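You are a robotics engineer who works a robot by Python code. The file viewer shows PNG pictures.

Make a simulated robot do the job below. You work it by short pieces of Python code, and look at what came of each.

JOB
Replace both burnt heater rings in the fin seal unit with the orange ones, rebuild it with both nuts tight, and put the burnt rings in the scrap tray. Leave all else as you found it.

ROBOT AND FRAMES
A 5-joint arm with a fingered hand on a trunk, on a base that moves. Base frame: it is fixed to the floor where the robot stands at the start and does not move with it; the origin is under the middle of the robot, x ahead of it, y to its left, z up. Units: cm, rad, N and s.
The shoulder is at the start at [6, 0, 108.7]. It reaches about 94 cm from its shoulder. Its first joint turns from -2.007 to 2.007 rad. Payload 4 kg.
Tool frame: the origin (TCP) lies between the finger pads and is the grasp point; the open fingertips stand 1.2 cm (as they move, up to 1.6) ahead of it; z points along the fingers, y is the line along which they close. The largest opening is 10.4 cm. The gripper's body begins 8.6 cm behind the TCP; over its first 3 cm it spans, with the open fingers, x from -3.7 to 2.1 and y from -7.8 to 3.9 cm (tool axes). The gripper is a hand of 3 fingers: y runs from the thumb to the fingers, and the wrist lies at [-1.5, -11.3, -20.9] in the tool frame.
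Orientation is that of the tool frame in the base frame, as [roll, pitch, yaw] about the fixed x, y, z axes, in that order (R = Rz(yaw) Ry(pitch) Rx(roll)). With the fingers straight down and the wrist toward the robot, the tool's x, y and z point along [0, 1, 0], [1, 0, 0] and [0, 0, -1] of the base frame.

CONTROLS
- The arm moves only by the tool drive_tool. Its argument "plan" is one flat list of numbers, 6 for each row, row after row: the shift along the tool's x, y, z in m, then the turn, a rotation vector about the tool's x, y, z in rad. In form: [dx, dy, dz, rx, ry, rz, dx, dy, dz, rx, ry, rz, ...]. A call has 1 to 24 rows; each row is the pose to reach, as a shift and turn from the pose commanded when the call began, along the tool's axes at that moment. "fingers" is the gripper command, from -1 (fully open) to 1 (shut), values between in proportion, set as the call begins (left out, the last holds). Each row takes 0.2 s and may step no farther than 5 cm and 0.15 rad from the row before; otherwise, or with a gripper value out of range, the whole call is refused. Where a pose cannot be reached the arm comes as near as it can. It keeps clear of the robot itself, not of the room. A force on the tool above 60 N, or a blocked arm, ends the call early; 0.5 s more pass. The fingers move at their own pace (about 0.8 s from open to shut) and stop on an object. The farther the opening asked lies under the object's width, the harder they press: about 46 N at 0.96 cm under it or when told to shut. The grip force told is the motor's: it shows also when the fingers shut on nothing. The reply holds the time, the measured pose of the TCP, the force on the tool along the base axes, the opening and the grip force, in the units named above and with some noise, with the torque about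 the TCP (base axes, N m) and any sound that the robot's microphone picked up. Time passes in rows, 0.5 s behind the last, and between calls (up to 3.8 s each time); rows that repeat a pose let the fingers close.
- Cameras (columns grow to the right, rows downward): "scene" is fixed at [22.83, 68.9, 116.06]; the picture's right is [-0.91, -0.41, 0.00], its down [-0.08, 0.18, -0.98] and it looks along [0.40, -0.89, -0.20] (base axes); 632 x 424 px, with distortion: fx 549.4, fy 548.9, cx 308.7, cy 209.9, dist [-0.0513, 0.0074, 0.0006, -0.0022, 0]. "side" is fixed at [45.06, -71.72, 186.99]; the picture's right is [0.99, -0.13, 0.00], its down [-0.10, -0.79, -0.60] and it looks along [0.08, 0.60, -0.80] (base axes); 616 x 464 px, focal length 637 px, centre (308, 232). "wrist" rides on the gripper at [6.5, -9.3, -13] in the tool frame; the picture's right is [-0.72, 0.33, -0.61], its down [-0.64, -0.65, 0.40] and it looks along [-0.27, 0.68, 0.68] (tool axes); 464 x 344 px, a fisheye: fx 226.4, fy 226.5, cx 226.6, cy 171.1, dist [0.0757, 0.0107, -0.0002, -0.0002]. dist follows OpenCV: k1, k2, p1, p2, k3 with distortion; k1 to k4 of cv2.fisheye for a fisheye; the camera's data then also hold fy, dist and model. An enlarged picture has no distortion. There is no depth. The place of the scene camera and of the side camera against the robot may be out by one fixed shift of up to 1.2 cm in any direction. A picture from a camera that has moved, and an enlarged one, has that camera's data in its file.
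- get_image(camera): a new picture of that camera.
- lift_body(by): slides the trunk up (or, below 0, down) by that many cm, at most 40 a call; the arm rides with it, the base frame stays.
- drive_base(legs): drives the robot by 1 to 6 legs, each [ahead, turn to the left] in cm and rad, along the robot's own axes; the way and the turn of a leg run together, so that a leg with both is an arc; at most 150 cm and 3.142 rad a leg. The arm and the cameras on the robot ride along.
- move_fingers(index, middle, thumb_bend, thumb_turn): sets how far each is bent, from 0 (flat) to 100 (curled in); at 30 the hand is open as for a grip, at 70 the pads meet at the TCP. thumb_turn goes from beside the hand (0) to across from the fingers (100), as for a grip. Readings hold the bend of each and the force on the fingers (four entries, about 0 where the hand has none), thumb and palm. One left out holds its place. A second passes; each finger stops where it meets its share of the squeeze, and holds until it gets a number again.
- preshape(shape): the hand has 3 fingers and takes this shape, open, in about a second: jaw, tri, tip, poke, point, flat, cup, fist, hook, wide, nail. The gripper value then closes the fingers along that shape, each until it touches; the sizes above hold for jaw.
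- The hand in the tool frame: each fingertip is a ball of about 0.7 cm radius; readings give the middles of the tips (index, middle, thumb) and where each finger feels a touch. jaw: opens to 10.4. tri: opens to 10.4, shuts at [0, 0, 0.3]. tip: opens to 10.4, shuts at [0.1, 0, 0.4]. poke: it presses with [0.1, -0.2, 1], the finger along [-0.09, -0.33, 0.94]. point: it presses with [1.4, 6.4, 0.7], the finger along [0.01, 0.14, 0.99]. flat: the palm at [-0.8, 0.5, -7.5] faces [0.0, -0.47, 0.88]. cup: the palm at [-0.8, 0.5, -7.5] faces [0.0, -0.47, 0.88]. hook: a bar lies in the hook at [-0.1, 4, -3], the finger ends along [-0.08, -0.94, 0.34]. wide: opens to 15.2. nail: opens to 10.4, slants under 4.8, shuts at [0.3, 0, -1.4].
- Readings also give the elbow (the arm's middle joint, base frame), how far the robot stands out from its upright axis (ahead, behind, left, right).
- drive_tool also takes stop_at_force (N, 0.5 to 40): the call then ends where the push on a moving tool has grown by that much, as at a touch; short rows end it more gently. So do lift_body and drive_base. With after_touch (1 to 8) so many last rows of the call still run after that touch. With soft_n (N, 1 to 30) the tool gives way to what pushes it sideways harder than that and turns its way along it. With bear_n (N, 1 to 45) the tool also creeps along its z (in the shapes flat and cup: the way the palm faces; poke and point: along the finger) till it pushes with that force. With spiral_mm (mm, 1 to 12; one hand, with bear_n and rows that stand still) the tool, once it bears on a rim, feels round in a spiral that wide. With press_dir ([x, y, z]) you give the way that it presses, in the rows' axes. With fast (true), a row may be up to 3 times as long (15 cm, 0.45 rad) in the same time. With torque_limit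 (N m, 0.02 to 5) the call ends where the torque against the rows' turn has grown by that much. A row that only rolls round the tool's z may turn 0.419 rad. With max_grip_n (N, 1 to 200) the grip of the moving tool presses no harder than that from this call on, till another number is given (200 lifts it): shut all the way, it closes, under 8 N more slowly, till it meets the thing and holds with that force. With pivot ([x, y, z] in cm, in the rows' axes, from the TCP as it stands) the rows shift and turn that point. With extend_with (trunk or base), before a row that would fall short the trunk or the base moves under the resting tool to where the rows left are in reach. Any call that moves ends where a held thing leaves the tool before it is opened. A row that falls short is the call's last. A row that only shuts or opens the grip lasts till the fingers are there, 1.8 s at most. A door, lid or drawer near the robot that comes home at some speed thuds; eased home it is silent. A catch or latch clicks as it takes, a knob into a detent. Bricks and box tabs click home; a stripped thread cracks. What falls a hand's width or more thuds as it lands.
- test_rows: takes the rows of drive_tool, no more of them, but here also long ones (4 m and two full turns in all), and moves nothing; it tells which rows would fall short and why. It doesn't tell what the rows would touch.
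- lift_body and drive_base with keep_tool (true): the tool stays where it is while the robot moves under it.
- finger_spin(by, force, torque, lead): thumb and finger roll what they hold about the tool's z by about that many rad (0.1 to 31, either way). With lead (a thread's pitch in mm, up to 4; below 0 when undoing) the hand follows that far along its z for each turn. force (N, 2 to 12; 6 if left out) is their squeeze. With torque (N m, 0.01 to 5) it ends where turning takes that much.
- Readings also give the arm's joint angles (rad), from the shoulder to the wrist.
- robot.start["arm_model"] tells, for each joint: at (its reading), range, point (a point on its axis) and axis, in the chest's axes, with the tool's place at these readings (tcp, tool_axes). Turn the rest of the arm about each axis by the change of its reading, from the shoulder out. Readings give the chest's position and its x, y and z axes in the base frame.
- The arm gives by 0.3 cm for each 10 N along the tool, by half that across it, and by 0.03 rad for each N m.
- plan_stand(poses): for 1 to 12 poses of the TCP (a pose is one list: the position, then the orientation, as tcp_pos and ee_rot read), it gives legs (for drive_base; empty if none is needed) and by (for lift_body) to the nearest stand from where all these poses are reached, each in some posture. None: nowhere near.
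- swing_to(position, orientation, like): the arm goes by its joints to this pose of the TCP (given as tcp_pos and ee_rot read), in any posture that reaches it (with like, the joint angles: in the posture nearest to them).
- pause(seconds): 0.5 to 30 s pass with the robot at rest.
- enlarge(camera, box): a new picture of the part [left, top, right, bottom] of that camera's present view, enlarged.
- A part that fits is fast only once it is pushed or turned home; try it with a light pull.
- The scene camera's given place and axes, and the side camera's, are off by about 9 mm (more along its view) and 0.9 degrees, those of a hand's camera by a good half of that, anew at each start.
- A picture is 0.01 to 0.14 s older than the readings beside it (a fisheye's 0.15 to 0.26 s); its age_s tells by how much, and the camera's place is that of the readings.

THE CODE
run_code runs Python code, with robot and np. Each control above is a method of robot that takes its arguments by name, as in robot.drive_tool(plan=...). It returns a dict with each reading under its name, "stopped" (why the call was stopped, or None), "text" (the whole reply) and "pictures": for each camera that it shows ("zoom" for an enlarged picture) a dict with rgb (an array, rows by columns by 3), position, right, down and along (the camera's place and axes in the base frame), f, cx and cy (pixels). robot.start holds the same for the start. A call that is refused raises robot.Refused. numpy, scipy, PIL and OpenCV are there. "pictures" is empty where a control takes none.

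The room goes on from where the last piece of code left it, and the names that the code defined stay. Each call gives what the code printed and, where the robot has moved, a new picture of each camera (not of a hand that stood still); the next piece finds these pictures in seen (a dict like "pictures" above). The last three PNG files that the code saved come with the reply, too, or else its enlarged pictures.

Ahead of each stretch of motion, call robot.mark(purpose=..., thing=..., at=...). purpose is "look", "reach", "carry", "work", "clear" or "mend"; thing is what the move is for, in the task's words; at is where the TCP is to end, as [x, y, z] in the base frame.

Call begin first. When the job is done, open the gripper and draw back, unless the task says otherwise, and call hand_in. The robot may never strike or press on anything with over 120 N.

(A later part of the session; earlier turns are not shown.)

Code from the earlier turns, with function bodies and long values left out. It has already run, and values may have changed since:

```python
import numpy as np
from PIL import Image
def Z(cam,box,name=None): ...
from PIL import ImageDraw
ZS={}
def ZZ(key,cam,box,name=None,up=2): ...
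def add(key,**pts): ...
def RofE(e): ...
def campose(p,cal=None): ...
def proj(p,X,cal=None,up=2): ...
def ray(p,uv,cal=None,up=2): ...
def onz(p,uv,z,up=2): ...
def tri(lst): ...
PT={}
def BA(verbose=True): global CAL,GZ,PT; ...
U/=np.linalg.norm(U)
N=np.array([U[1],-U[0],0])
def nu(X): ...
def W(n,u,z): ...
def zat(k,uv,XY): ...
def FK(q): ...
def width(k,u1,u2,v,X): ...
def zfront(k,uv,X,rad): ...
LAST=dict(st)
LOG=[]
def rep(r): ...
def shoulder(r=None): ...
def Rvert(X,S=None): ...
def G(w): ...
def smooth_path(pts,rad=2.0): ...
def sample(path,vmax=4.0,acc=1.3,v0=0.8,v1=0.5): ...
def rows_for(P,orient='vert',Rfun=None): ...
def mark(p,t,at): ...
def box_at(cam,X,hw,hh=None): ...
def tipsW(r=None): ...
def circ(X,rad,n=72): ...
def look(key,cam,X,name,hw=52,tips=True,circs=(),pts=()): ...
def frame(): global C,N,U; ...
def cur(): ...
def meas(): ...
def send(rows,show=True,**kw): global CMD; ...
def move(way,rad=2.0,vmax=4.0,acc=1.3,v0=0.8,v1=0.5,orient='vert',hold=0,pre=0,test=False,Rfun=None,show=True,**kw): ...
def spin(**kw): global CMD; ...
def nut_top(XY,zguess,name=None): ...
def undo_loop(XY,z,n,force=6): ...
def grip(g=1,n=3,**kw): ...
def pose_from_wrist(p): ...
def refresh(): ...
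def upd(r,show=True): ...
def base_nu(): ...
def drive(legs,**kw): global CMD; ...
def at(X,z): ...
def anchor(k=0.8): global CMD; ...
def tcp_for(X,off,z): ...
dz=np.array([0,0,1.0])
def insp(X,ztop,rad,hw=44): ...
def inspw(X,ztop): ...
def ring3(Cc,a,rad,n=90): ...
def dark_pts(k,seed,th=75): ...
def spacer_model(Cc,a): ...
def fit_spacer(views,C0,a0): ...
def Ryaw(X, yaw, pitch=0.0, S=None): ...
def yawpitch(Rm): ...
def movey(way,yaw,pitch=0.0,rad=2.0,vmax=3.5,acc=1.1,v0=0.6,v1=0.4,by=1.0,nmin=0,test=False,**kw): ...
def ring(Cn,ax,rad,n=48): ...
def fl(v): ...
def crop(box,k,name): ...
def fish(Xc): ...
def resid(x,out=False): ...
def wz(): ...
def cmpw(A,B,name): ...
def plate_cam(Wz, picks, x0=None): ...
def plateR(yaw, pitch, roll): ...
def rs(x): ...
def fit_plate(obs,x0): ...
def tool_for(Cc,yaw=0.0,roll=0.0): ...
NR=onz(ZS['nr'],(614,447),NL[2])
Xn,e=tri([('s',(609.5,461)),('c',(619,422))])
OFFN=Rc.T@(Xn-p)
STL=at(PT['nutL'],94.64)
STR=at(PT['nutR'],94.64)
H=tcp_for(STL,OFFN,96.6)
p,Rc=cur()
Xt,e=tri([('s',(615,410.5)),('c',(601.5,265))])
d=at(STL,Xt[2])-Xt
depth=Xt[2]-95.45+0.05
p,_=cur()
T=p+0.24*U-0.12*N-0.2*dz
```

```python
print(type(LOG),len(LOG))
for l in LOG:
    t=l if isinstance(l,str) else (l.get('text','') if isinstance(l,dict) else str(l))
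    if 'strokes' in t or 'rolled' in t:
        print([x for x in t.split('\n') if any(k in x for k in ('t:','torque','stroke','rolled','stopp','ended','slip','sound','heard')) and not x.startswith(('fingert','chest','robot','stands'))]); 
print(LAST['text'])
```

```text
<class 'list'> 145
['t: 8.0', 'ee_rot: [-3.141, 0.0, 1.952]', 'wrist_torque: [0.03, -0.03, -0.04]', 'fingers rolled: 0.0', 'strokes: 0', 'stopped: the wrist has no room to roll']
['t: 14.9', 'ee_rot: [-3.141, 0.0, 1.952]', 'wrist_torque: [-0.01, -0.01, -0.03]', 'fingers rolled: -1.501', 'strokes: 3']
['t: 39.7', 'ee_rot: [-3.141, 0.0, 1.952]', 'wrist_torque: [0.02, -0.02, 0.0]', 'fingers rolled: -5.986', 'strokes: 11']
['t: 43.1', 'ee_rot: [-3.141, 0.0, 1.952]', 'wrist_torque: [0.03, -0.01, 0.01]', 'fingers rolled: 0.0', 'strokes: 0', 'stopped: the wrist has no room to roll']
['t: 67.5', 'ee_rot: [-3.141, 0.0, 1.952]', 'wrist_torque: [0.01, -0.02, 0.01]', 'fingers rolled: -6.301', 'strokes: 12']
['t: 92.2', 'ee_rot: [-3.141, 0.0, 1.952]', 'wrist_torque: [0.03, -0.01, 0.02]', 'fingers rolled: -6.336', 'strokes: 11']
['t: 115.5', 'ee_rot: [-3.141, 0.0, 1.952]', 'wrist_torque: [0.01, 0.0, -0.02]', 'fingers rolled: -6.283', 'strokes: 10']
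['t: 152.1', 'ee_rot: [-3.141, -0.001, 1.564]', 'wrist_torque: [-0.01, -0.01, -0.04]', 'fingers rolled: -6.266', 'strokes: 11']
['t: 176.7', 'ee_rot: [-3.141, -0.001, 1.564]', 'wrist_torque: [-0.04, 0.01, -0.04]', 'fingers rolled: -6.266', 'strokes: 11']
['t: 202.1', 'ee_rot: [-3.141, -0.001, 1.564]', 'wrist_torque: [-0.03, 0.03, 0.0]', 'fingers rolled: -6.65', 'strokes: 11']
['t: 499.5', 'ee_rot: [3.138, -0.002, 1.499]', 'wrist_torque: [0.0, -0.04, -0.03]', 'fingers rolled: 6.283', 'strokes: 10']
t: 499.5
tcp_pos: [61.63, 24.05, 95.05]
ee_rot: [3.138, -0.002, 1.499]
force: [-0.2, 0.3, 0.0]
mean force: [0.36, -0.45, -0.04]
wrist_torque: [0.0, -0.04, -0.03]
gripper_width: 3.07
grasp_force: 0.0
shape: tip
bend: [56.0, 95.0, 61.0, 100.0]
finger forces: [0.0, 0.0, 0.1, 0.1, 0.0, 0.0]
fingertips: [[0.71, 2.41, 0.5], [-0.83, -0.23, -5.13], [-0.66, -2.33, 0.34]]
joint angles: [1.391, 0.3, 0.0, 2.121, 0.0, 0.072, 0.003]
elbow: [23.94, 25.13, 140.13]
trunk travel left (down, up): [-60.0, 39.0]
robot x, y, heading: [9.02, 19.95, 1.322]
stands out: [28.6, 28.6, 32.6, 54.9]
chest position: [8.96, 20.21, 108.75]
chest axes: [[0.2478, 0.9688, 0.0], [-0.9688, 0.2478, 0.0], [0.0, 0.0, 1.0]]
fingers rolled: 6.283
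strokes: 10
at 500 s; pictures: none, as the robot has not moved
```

```python
mark('work','left nut',cur()[0])
r=spin(by=6.3,force=8)
print(nut_top(STL,95.1))
look('s','side',at(STL,95),'a.png',hw=44,pts=[at(STL,95.1)])
look('c','scene',at(STL,95.0),'b.png',hw=52,pts=[at(STL,95.1)])
```

```text
t 522.0 stop None | tcp [61.63 24.05 95.05] nu [-0.06 11.7  95.05] zaxis(n,u) [0.0031 0.0027] yaw 11.07 F [-0.7, 0.4, -0.4] T [0.01, 0.04, -0.01] w 2.8 g 0.0
    tips [[0.71, 2.41, 0.5], [-0.84, -0.3, -4.78], [-0.83, -2.2, 0.34]] ff [0.1, 0.0, 0.0, 0.1, 0.0, 0.0] q [1.391, 0.3, 0.0, 2.121, 0.0, 0.072, 0.003]
    extra {'mean force': [0.52, -0.52, -0.04], 'fingers rolled': 6.266, 'strokes': 10}
(95.092, 0.013)
s tip [764. 449.] s tip [594. 263.] s tip [463. 531.] 
c tip [389. 442.] c tip [ 710. -112.] c tip [890. 466.]
at 522 s; pictures: scene, wrist, side, a.png, b.png
```

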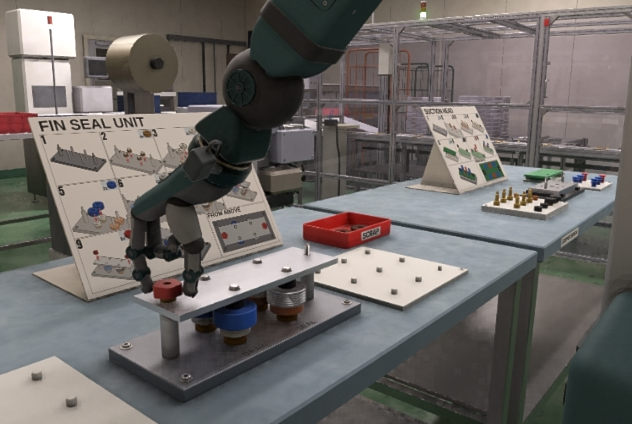

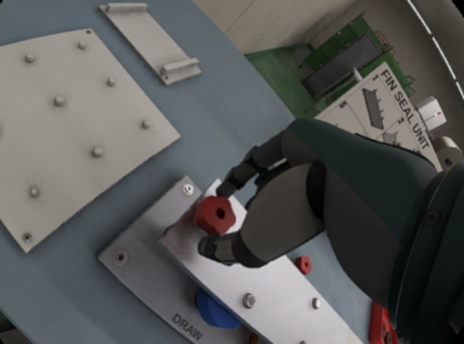

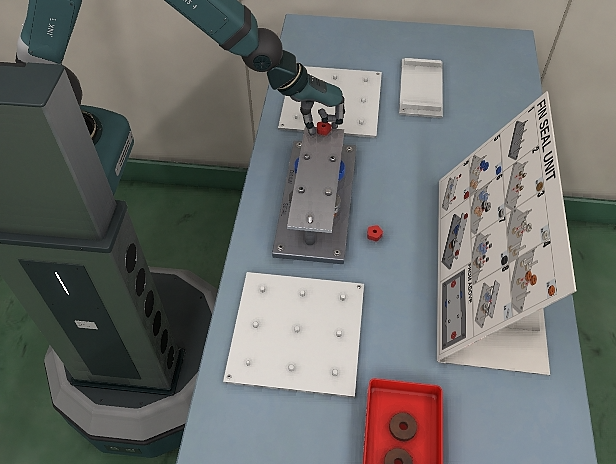

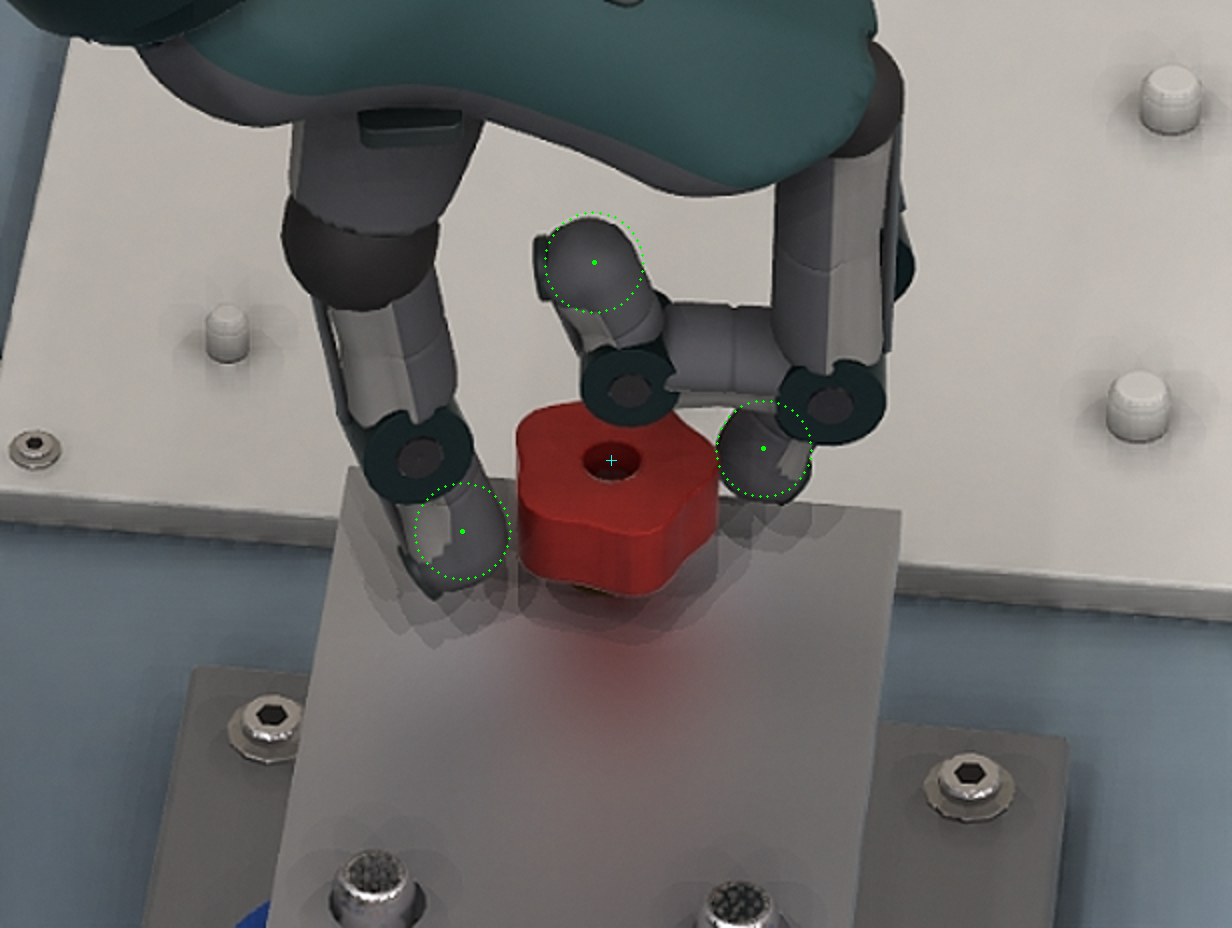

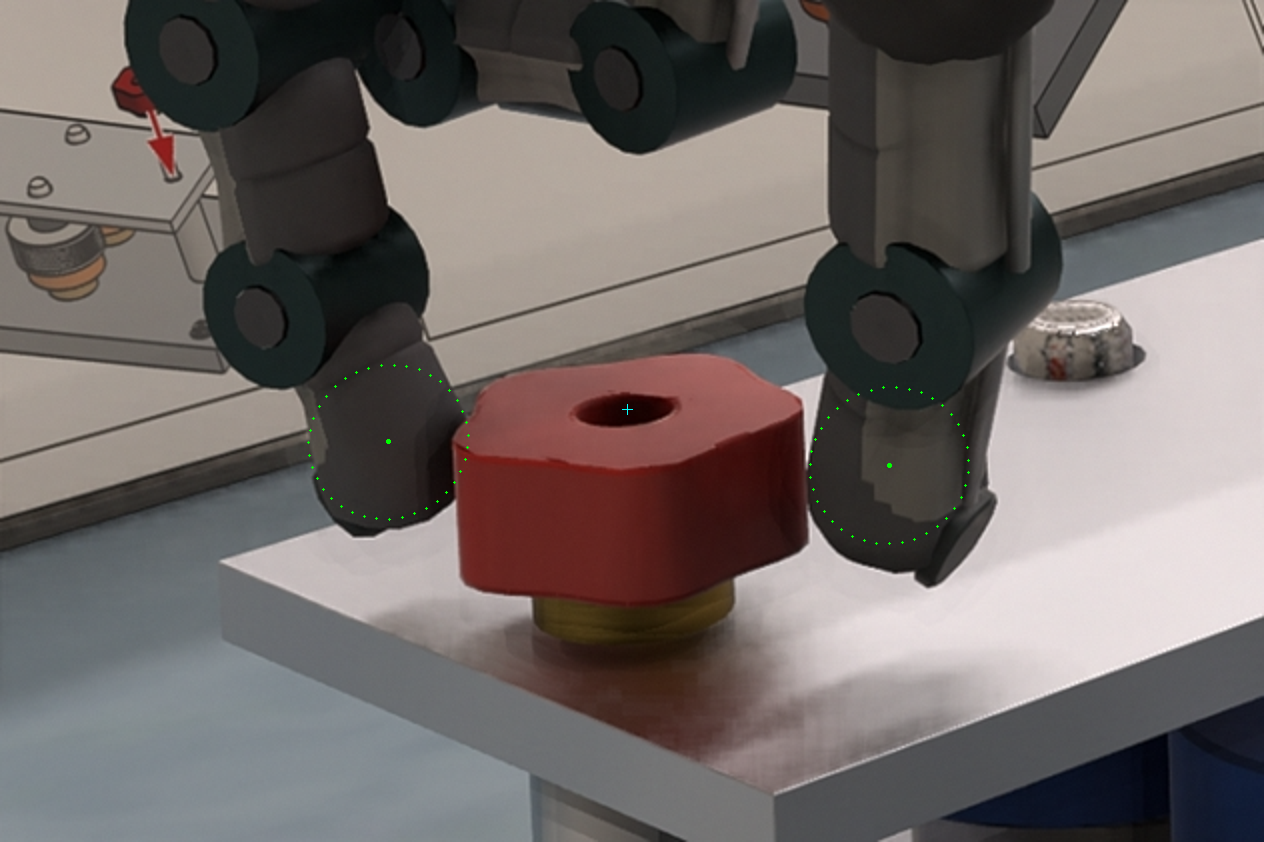

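```python
mark('work','left nut',cur()[0])
r=spin(by=7.5,force=12)
print(r['text'].split('chest axes')[1])
print(nut_top(STL,94.95))
look('s','side',at(STL,95),'a.png',hw=44,tips=False,pts=[at(STL,94.95)])
look('c','scene',at(STL,95.0),'b.png',hw=52,tips=False,pts=[at(STL,94.95)])
```

```text
t 544.9 stop it turns too hard, or the strokes slip, at about 0.26 N m | tcp [61.67 24.04 95.03] nu [-0.02 11.71 95.03] zaxis(n,u) [0.0035 0.0007] yaw 11.13 F [-0.2, -0.4, 0.3] T [0.0, 0.03, 0.01] w 3.68 g 0.1
    tips [[0.25, 2.41, 0.4], [-0.84, -0.33, -5.08], [-0.32, -2.48, 0.14]] ff [0.0, 0.1, 0.1, 0.1, 0.0, 0.0] q [1.391, 0.302, 0.0, 2.121, 0.0, 0.072, 0.0]
    extra {'mean force': [1.2, -0.86, 0.15], 'fingers rolled': 7.016, 'strokes': 10}
: [[0.2476, 0.9689, 0.0001], [-0.9689, 0.2476, 0.0001], [0.0001, -0.0001, 1.0]]
fingers rolled: 7.016
strokes: 10
stopped: it turns too hard, or the strokes slip, at about 0.26 N m
(94.94, 0.01)
at 545 s; pictures: scene, wrist, side, a.png, b.png
```

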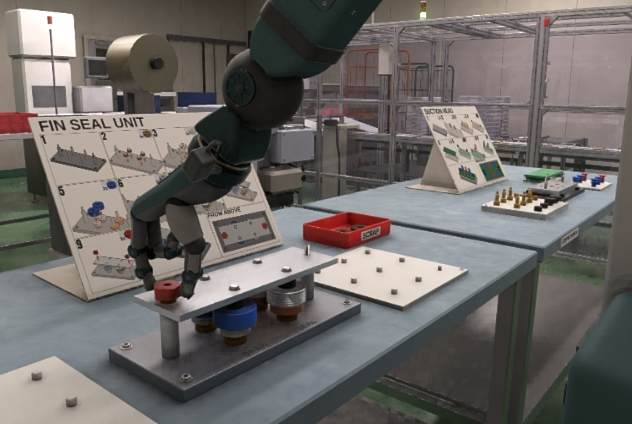

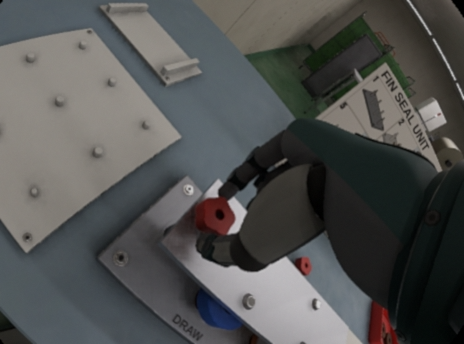

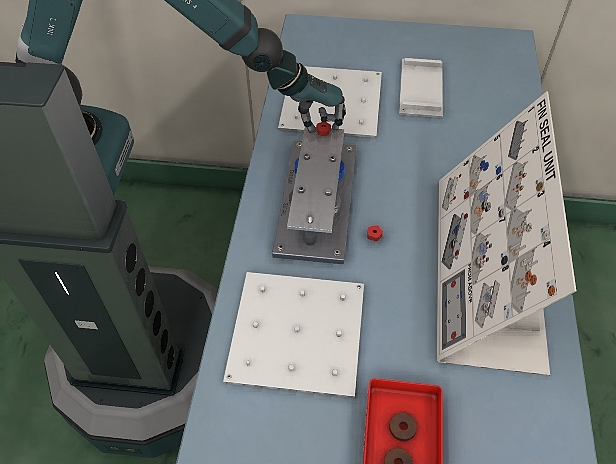

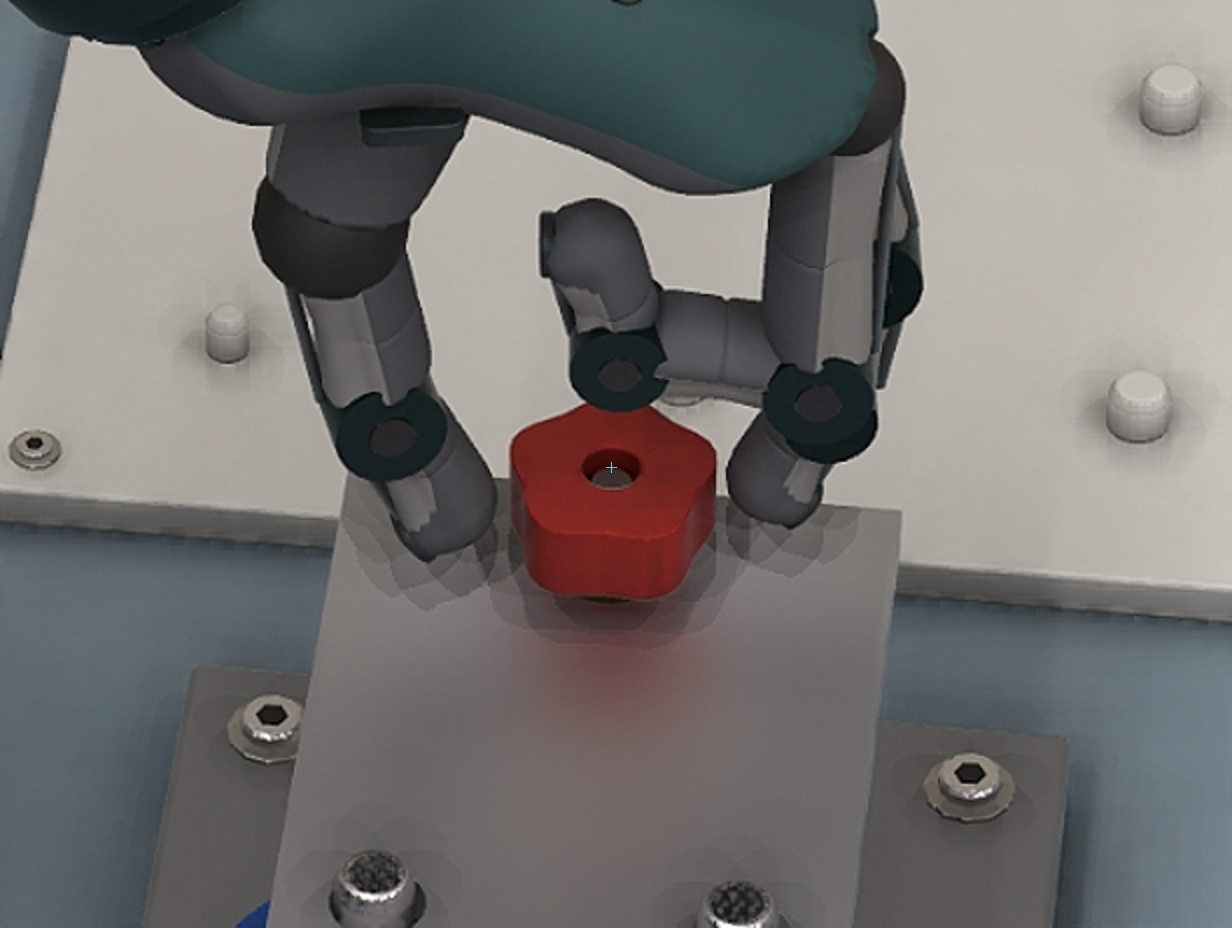

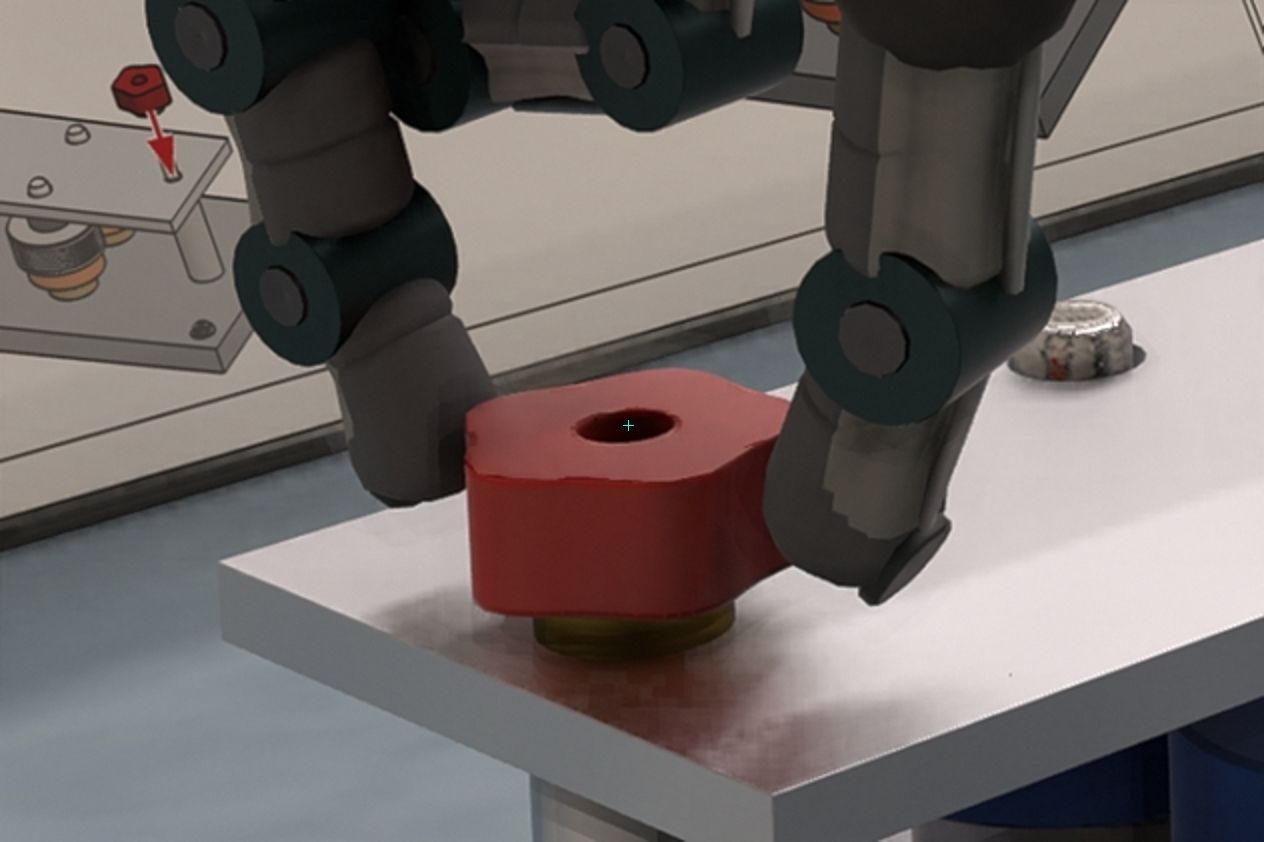

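```python
print(list(ZS.keys()))
def crop_at(p,X,hw,size=600):
    uv=proj(p,X,up=1); sc=np.linalg.norm(proj(p,X+dz,up=1)-uv)
    h,w=p['rgb'].shape[:2]
    if not(0<uv[0]<w and 0<uv[1]<h): return None,0
    o,_=campose(p); s=p['f']/np.linalg.norm(X-o)*hw
    return Image.fromarray(p['rgb']).transform((size,size),Image.EXTENT,(uv[0]-s,uv[1]-s,uv[0]+s,uv[1]+s),Image.BICUBIC),s/hw
for k,p_ in ZS.items():
    try:
        c,s=crop_at(p_,at(STL,94.95),2.5); c2,s2=crop_at(p_,at(STR,94.95),2.5)
        print(k,np.round(p_['position'],0),round(s,1),round(s2,1))
    except Exception as ex: print(k,'err',ex)
```

```text
['s1', 's2', 'c1', 'c2', 'c3', 'c4', 's3', 's4', 'c5', 's5', 'c6', 'w0', 'side0', 't1', 't2', 't3', 'w1', 'h1s', 'h1c', 'h1w', 'h2s', 'h2c', 'h3s', 'h3c', 'h4s', 'h4c', 'tmp', 'h5c', 'h6s', 'h6c', 'h7s', 'h7c', 'h8s', 'h8c', 'h9s', 'h9c', 'p1s', 'p1c', 'p2s', 'p2c', 'p3s', 'p3c', 'p4s', 'p5s', 'p6s', 'q1s', 'q1c', 'q2s', 'q2c', 'q3s', 'q3c', 'q4s', 'q4c', 'q5s', 'q5c', 'q6s', 'q6c', 'q7s', 'q7c', 'o0s', 'o1s', 'o1c', 'o2s', 'o2c', 'o3s', 'o3c', 'is', 'ic', 'ws', 'wc', 'm1s', 'm1c', 'm2s', 'm2c', 'm1w', 'm3s', 'n1s', 'n1c', 'n2c', 'n2w', 'n3c', 'n3w', 'c0', 's', 'c', 'sh', 'sh2', 'pl', 'cL', 'cR', 'nl', 'nr']
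s1 [ 45. -72. 187.] 24.5 0
s2 [ 45. -72. 187.] 0 27.8
c1 [ 23.  69. 116.] 36.9 0
c2 [ 23.  69. 116.] 0 29.2
c3 [ 23.  69. 116.] 0 0
c4 [ 23.  69. 116.] 0 0
s3 [ 45. -72. 187.] 0 0
s4 [ 45. -72. 187.] 16.3 0
c5 [ 23.  69. 116.] 0 0
s5 [ 45. -72. 187.] 0 0
c6 [ 23.  69. 116.] 0 24.8
w0 [ 41. -17. 102.] 0 0
side0 [ 45. -72. 187.] 4.8 5.4
t1 [ 45. -72. 187.] 0 7.7
t2 [ 45. -72. 187.] 0 0
t3 [ 23.  69. 116.] 0 0
w1 [ 25.  24. 115.] 0 0
h1s [ 45. -72. 187.] 28.2 0
h1c [ 23.  69. 116.] 45.8 0
h1w [ 51.  27. 111.] 22.3 0
h2s [ 45. -72. 187.] 28.2 0
h2c [ 23.  69. 116.] 46.3 0
h3s [ 45. -72. 187.] 28.2 0
h3c [ 23.  69. 116.] 46.3 0
h4s [ 45. -72. 187.] 28.2 0
h4c [ 23.  69. 116.] 46.3 0
tmp [ 23.  69. 116.] 52.9 0
h5c [ 23.  69. 116.] 92.5 0
h6s [ 45. -72. 187.] 28.2 0
h6c [ 23.  69. 116.] 52.9 0
h7s [ 45. -72. 187.] 0 0
h7c [ 23.  69. 116.] 0 0
h8s [ 45. -72. 187.] 0 32.0
h8c [ 23.  69. 116.] 0 42.7
h9s [ 45. -72. 187.] 0 31.8
h9c [ 23.  69. 116.] 0 42.7
p1s [ 45. -72. 187.] 0 27.6
p1c [ 23.  69. 116.] 0 34.3
p2s [ 45. -72. 187.] 0 27.6
p2c [ 23.  69. 116.] 0 34.3
p3s [ 45. -72. 187.] 16.3 18.5
p3c [ 23.  69. 116.] 24.1 19.3
p4s [ 45. -72. 187.] 0 0
p5s [ 45. -72. 187.] 0 0
p6s [ 45. -72. 187.] 0 0
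q1s [ 45. -72. 187.] 0 31.8
q1c [ 23.  69. 116.] 0 39.8
q2s [ 45. -72. 187.] 0 31.8
q2c [ 23.  69. 116.] 0 39.8
q3s [ 45. -72. 187.] 0 32.0
q3c [ 23.  69. 116.] 0 39.9
q4s [ 45. -72. 187.] 0 0
q4c [ 23.  69. 116.] 0 0
q5s [ 45. -72. 187.] 0 0
q5c [ 23.  69. 116.] 0 0
q6s [ 45. -72. 187.] 0 32.0
q6c [ 23.  69. 116.] 0 0
q7s [ 45. -72. 187.] 0 0
q7c [ 23.  69. 116.] 0 39.8
o0s [ 45. -72. 187.] 0 0
o1s [ 45. -72. 187.] 0 0
o1c [ 23.  69. 116.] 0 0
o2s [ 45. -72. 187.] 0 0
o2c [ 23.  69. 116.] 0 0
o3s [ 45. -72. 187.] 0 0
o3c [ 23.  69. 116.] 0 0
is [ 45. -72. 187.] 0 32.0
ic [ 23.  69. 116.] 0 0
ws [ 45. -72. 187.] 0 0
wc [ 23.  69. 116.] 0 0
m1s [ 45. -72. 187.] 0 0
m1c [ 23.  69. 116.] 0 0
m2s [ 45. -72. 187.] 0 0
m2c [ 23.  69. 116.] 0 0
m1w [ 34.  -5. 110.] 0 0
m3s [ 45. -72. 187.] 0 0
n1s [ 45. -72. 187.] 0 0
n1c [ 23.  69. 116.] 0 0
n2c [ 23.  69. 116.] 0 0
n2w [ 29. -21. 102.] 0 0
n3c [ 23.  69. 116.] 0 0
n3w [ 41. -17. 102.] 0 0
c0 [ 23.  69. 116.] 0 0
s [ 45. -72. 187.] 33.4 0
c [ 23.  69. 116.] 52.9 0
sh [ 23.  69. 116.] 0 0
sh2 [ 23.  69. 116.] 24.2 0
pl [ 45. -72. 187.] 0 0
cL [ 23.  69. 116.] 39.2 0
cR [ 23.  69. 116.] 0 43.1
nl [ 45. -72. 187.] 0 0
nr [ 45. -72. 187.] 0 0
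at 545 s; pictures: none, as the robot has not moved
```

```python
def sheet(keys,X,name):
    out=Image.new('RGB',(450*len(keys[0]),450*len(keys)))
    for j,row in enumerate(keys):
        for i,k in enumerate(row):
            c,s=crop_at(ZS[k],X,2.3,450); d_=ImageDraw.Draw(c); d_.line([215,225,235,225],fill=(0,255,255)); d_.line([225,215,225,235],fill=(0,255,255)); d_.text((5,5),k); out.paste(c,(450*i,450*j))
    out.save(name)
sheet([['c1','h1c','c'],['s1','h1s','s']],at(STL,94.95),'a.png')
```

```text
at 545 s; pictures: a.png
```

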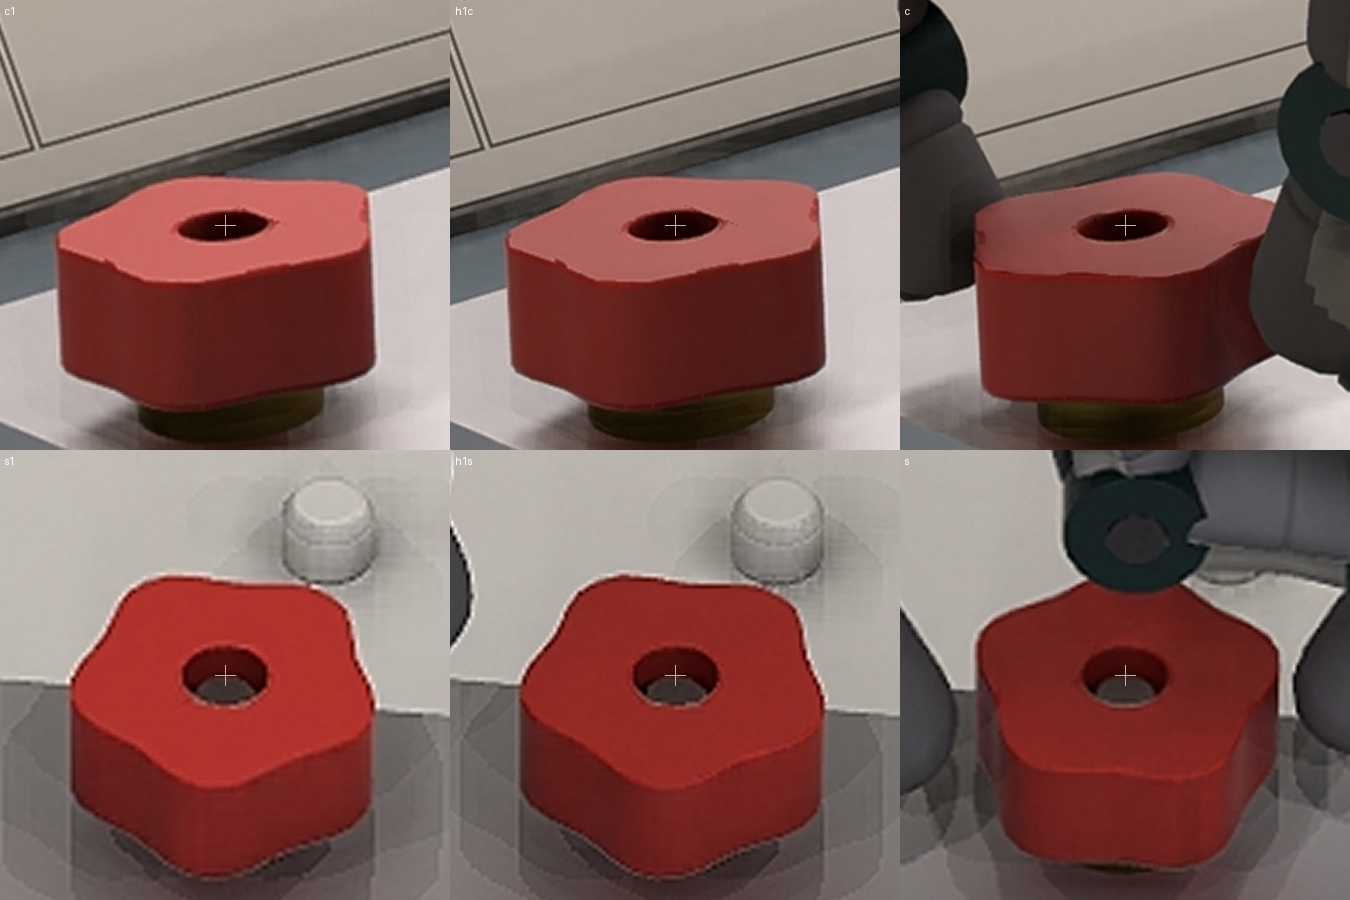

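```python
ZS['sA']=ZS['s']; ZS['cA']=ZS['c']
mark('work','left nut',cur()[0])
r=spin(by=0.7,force=12)
print(r['text'].split('chest axes')[1])
print(nut_top(STL,94.95))
look('s','side',at(STL,95),'a.png',hw=44,tips=False)
look('c','scene',at(STL,95.0),'b.png',hw=52,tips=False)
sheet([['cA','c'],['sA','s']],at(STL,94.95),'c.png')
```

```text
t 552.2 stop it turns too hard, or the strokes slip, at about 0.25 N m | tcp [61.75 24.04 94.85] nu [ 0.06 11.73 94.85] zaxis(n,u) [0.0035 0.0007] yaw 11.13 F [0.3, 1.0, 0.0] T [-0.04, -0.02, -0.01] w 3.56 g 0.0
    tips [[0.51, 2.39, 0.38], [-0.9, -0.29, -5.11], [-0.35, -2.32, 0.36]] ff [0.0, 0.0, 0.1, 0.1, 0.0, 0.0] q [1.391, 0.302, 0.0, 2.121, 0.0, 0.072, 0.0]
    extra {'mean force': [0.02, -0.1, 0.07], 'fingers rolled': 0.471, 'strokes': 2}
: [[0.2476, 0.9689, 0.0], [-0.9689, 0.2476, 0.0001], [0.0001, 0.0, 1.0]]
fingers rolled: 0.471
strokes: 2
stopped: it turns too hard, or the strokes slip, at about 0.25 N m
(94.94, 0.011)
at 552 s; pictures: scene, wrist, side, a.png, b.png, c.png
```

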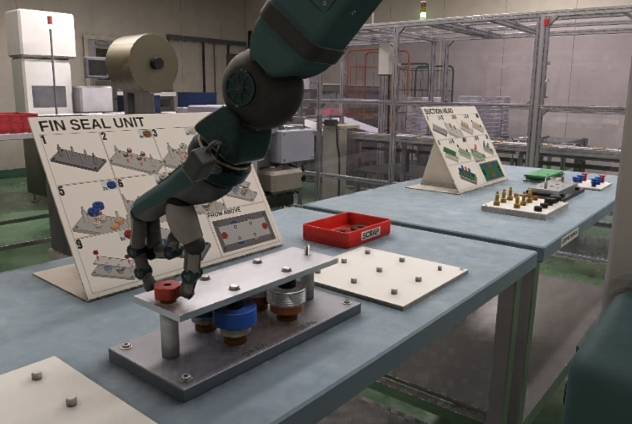

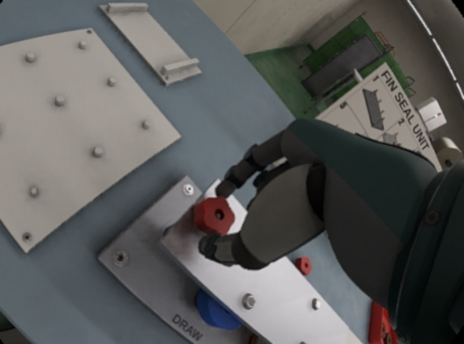

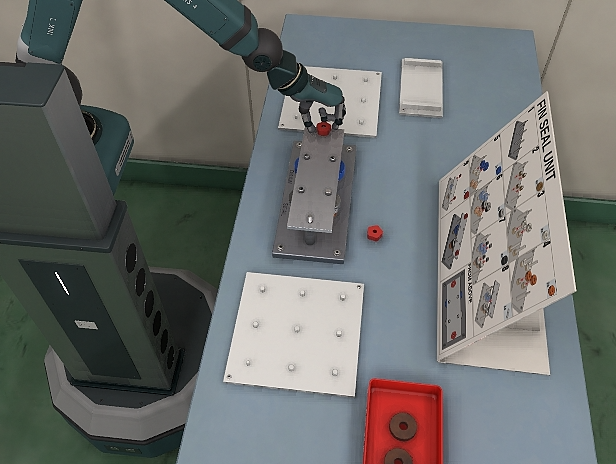

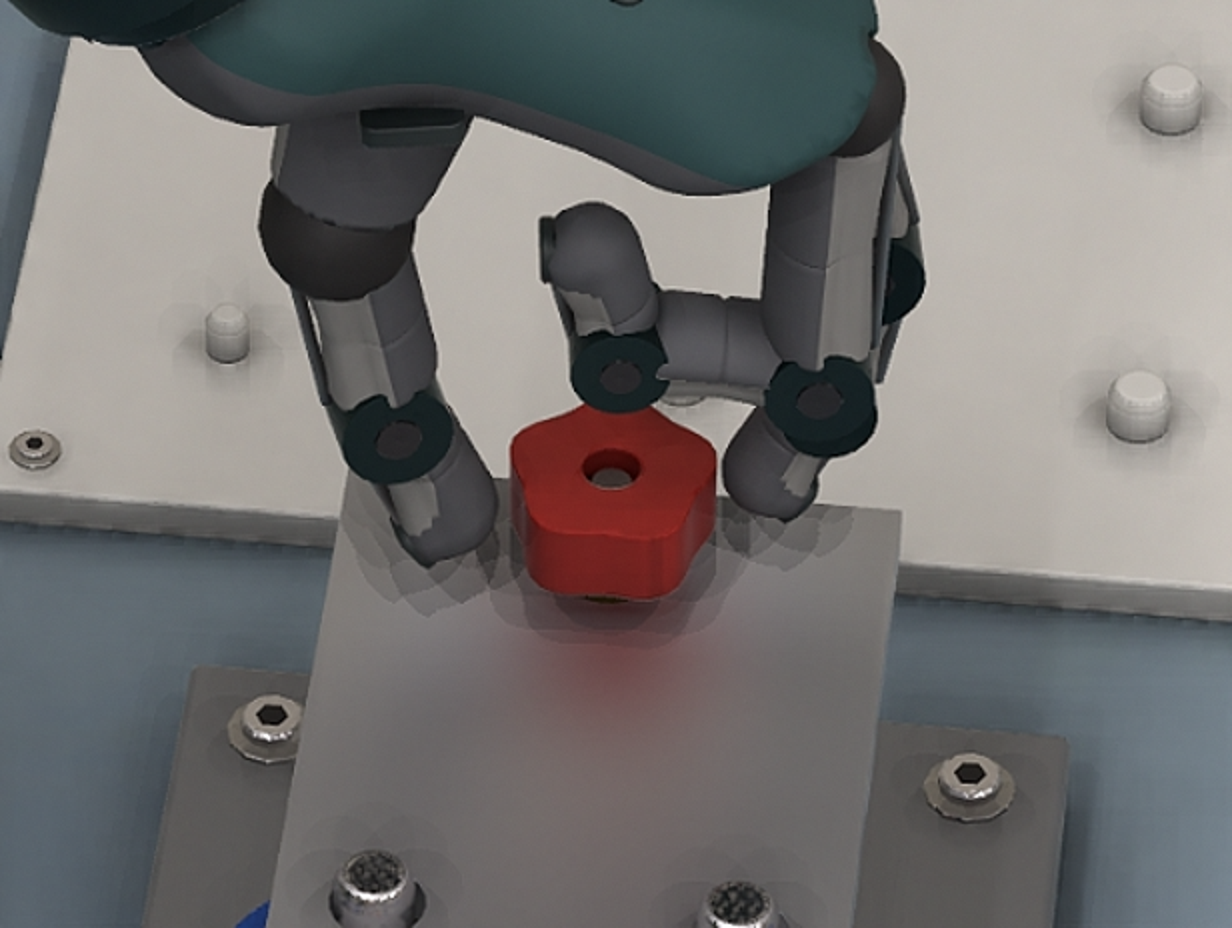

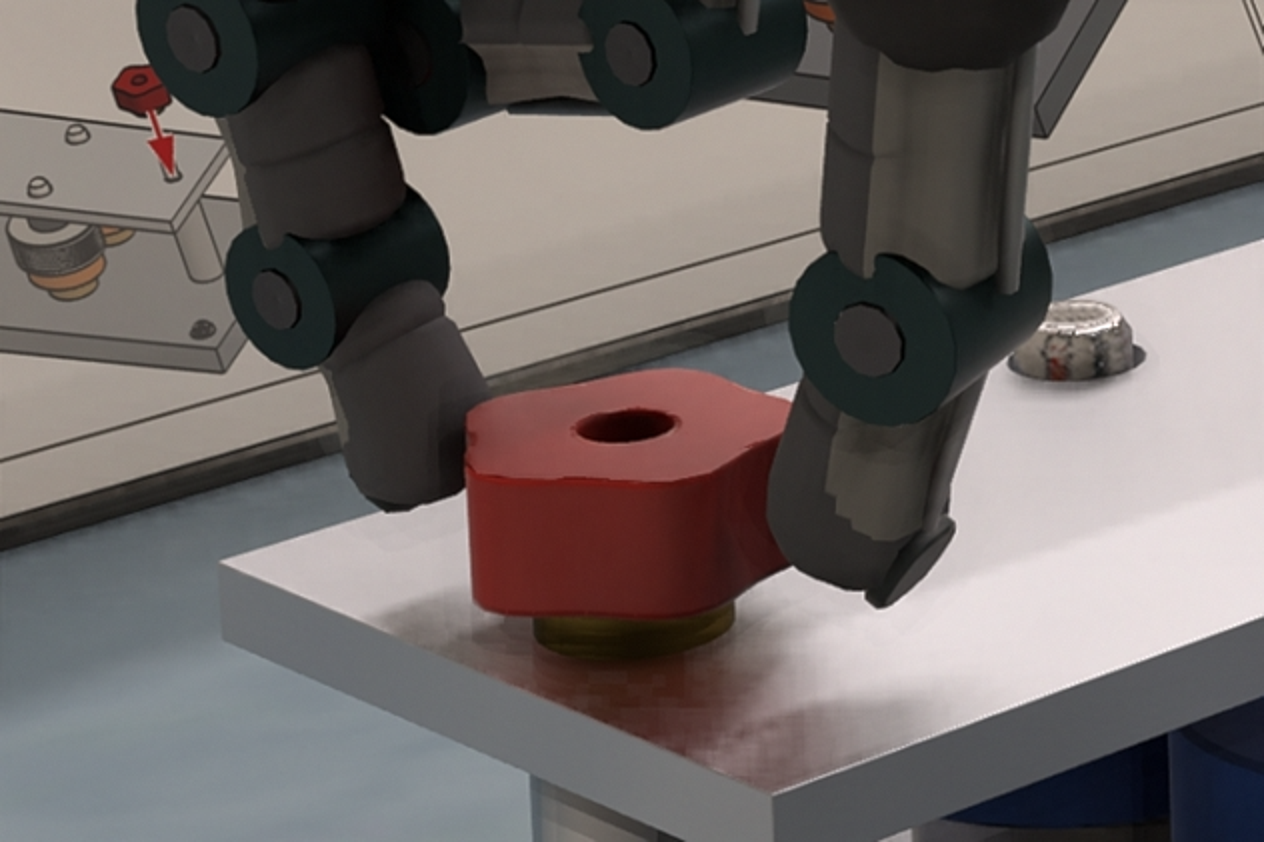

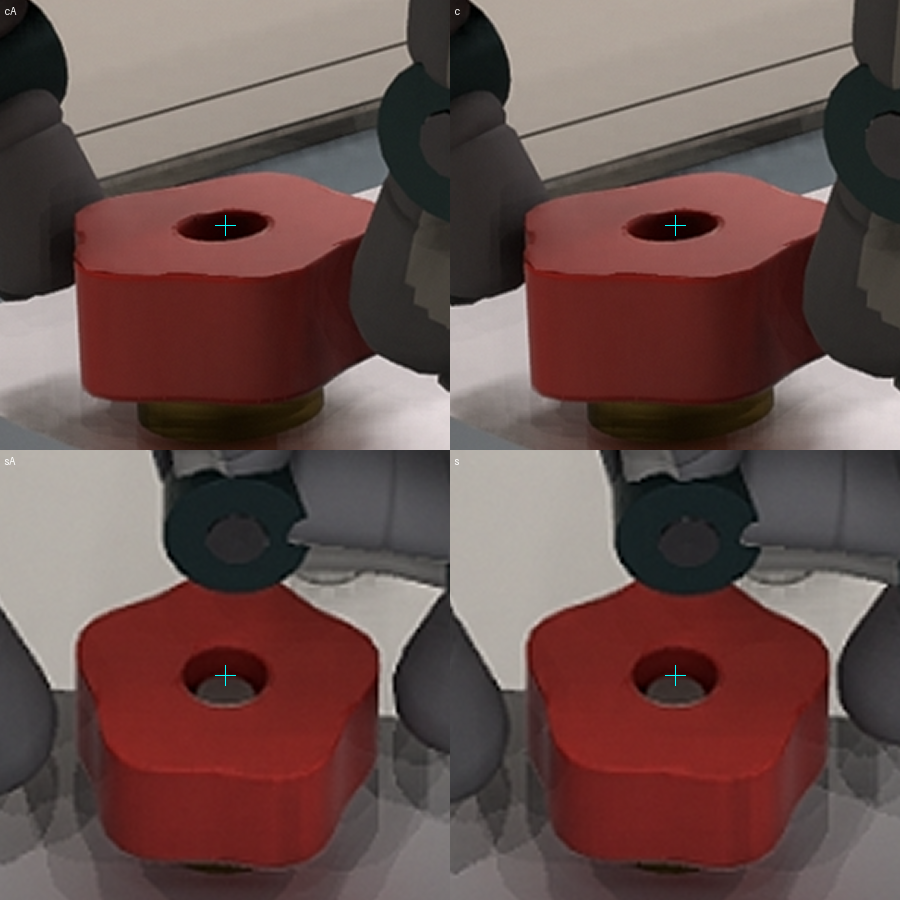

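```python
p,_=cur()
OFFN=np.array([0.0,-0.1,0])
Tg=tcp_for(NR,OFFN,86.55)
mark('reach','right nut',Tg)
r=move([at(p,97.8),at(Tg,96.5),at(Tg,88.2)],rad=2.4,vmax=3.4,acc=0.8,v0=0.5,v1=0.3,fingers=G(4.6))
look('s','side',NR,'a.png',hw=44,pts=[NR])
look('c','scene',NR+dz,'b.png',hw=52,pts=[NR])
print(nu(Tg))
```

```text
t 555.4 stop None | tcp [68.66  1.55 88.12] nu [12.62 -8.17 88.12] zaxis(n,u) [ 0.0004 -0.0011] yaw -8.64 F [-0.2, 0.7, 0.5] T [0.02, -0.03, -0.01] w 4.54 g 0.1
    tips [[0.07, 3.01, 0.41], [-0.85, -0.44, -4.67], [0.05, -3.12, 0.31]] ff [0.0, 0.0, 0.1, 0.1, 0.0, 0.1] q [1.74, 0.696, 0.0, 1.688, 0.0, 0.11, -0.003]
    extra {"joints allow a turn about the tool's z of": [0.0, 0.0]}
    meas-cmd (n,u,z) [ 0.14 -0.07 -0.08] rot [-0.0006 -0.001  -0.0052]
s tip [848. 481.] s tip [620. 252.] s tip [418. 386.] 
c tip [494. 370.] c tip [694.  38.] c tip [763. 484.] 
[12.48 -8.09 86.55]
at 555 s; pictures: scene, wrist, side, a.png, b.png
```

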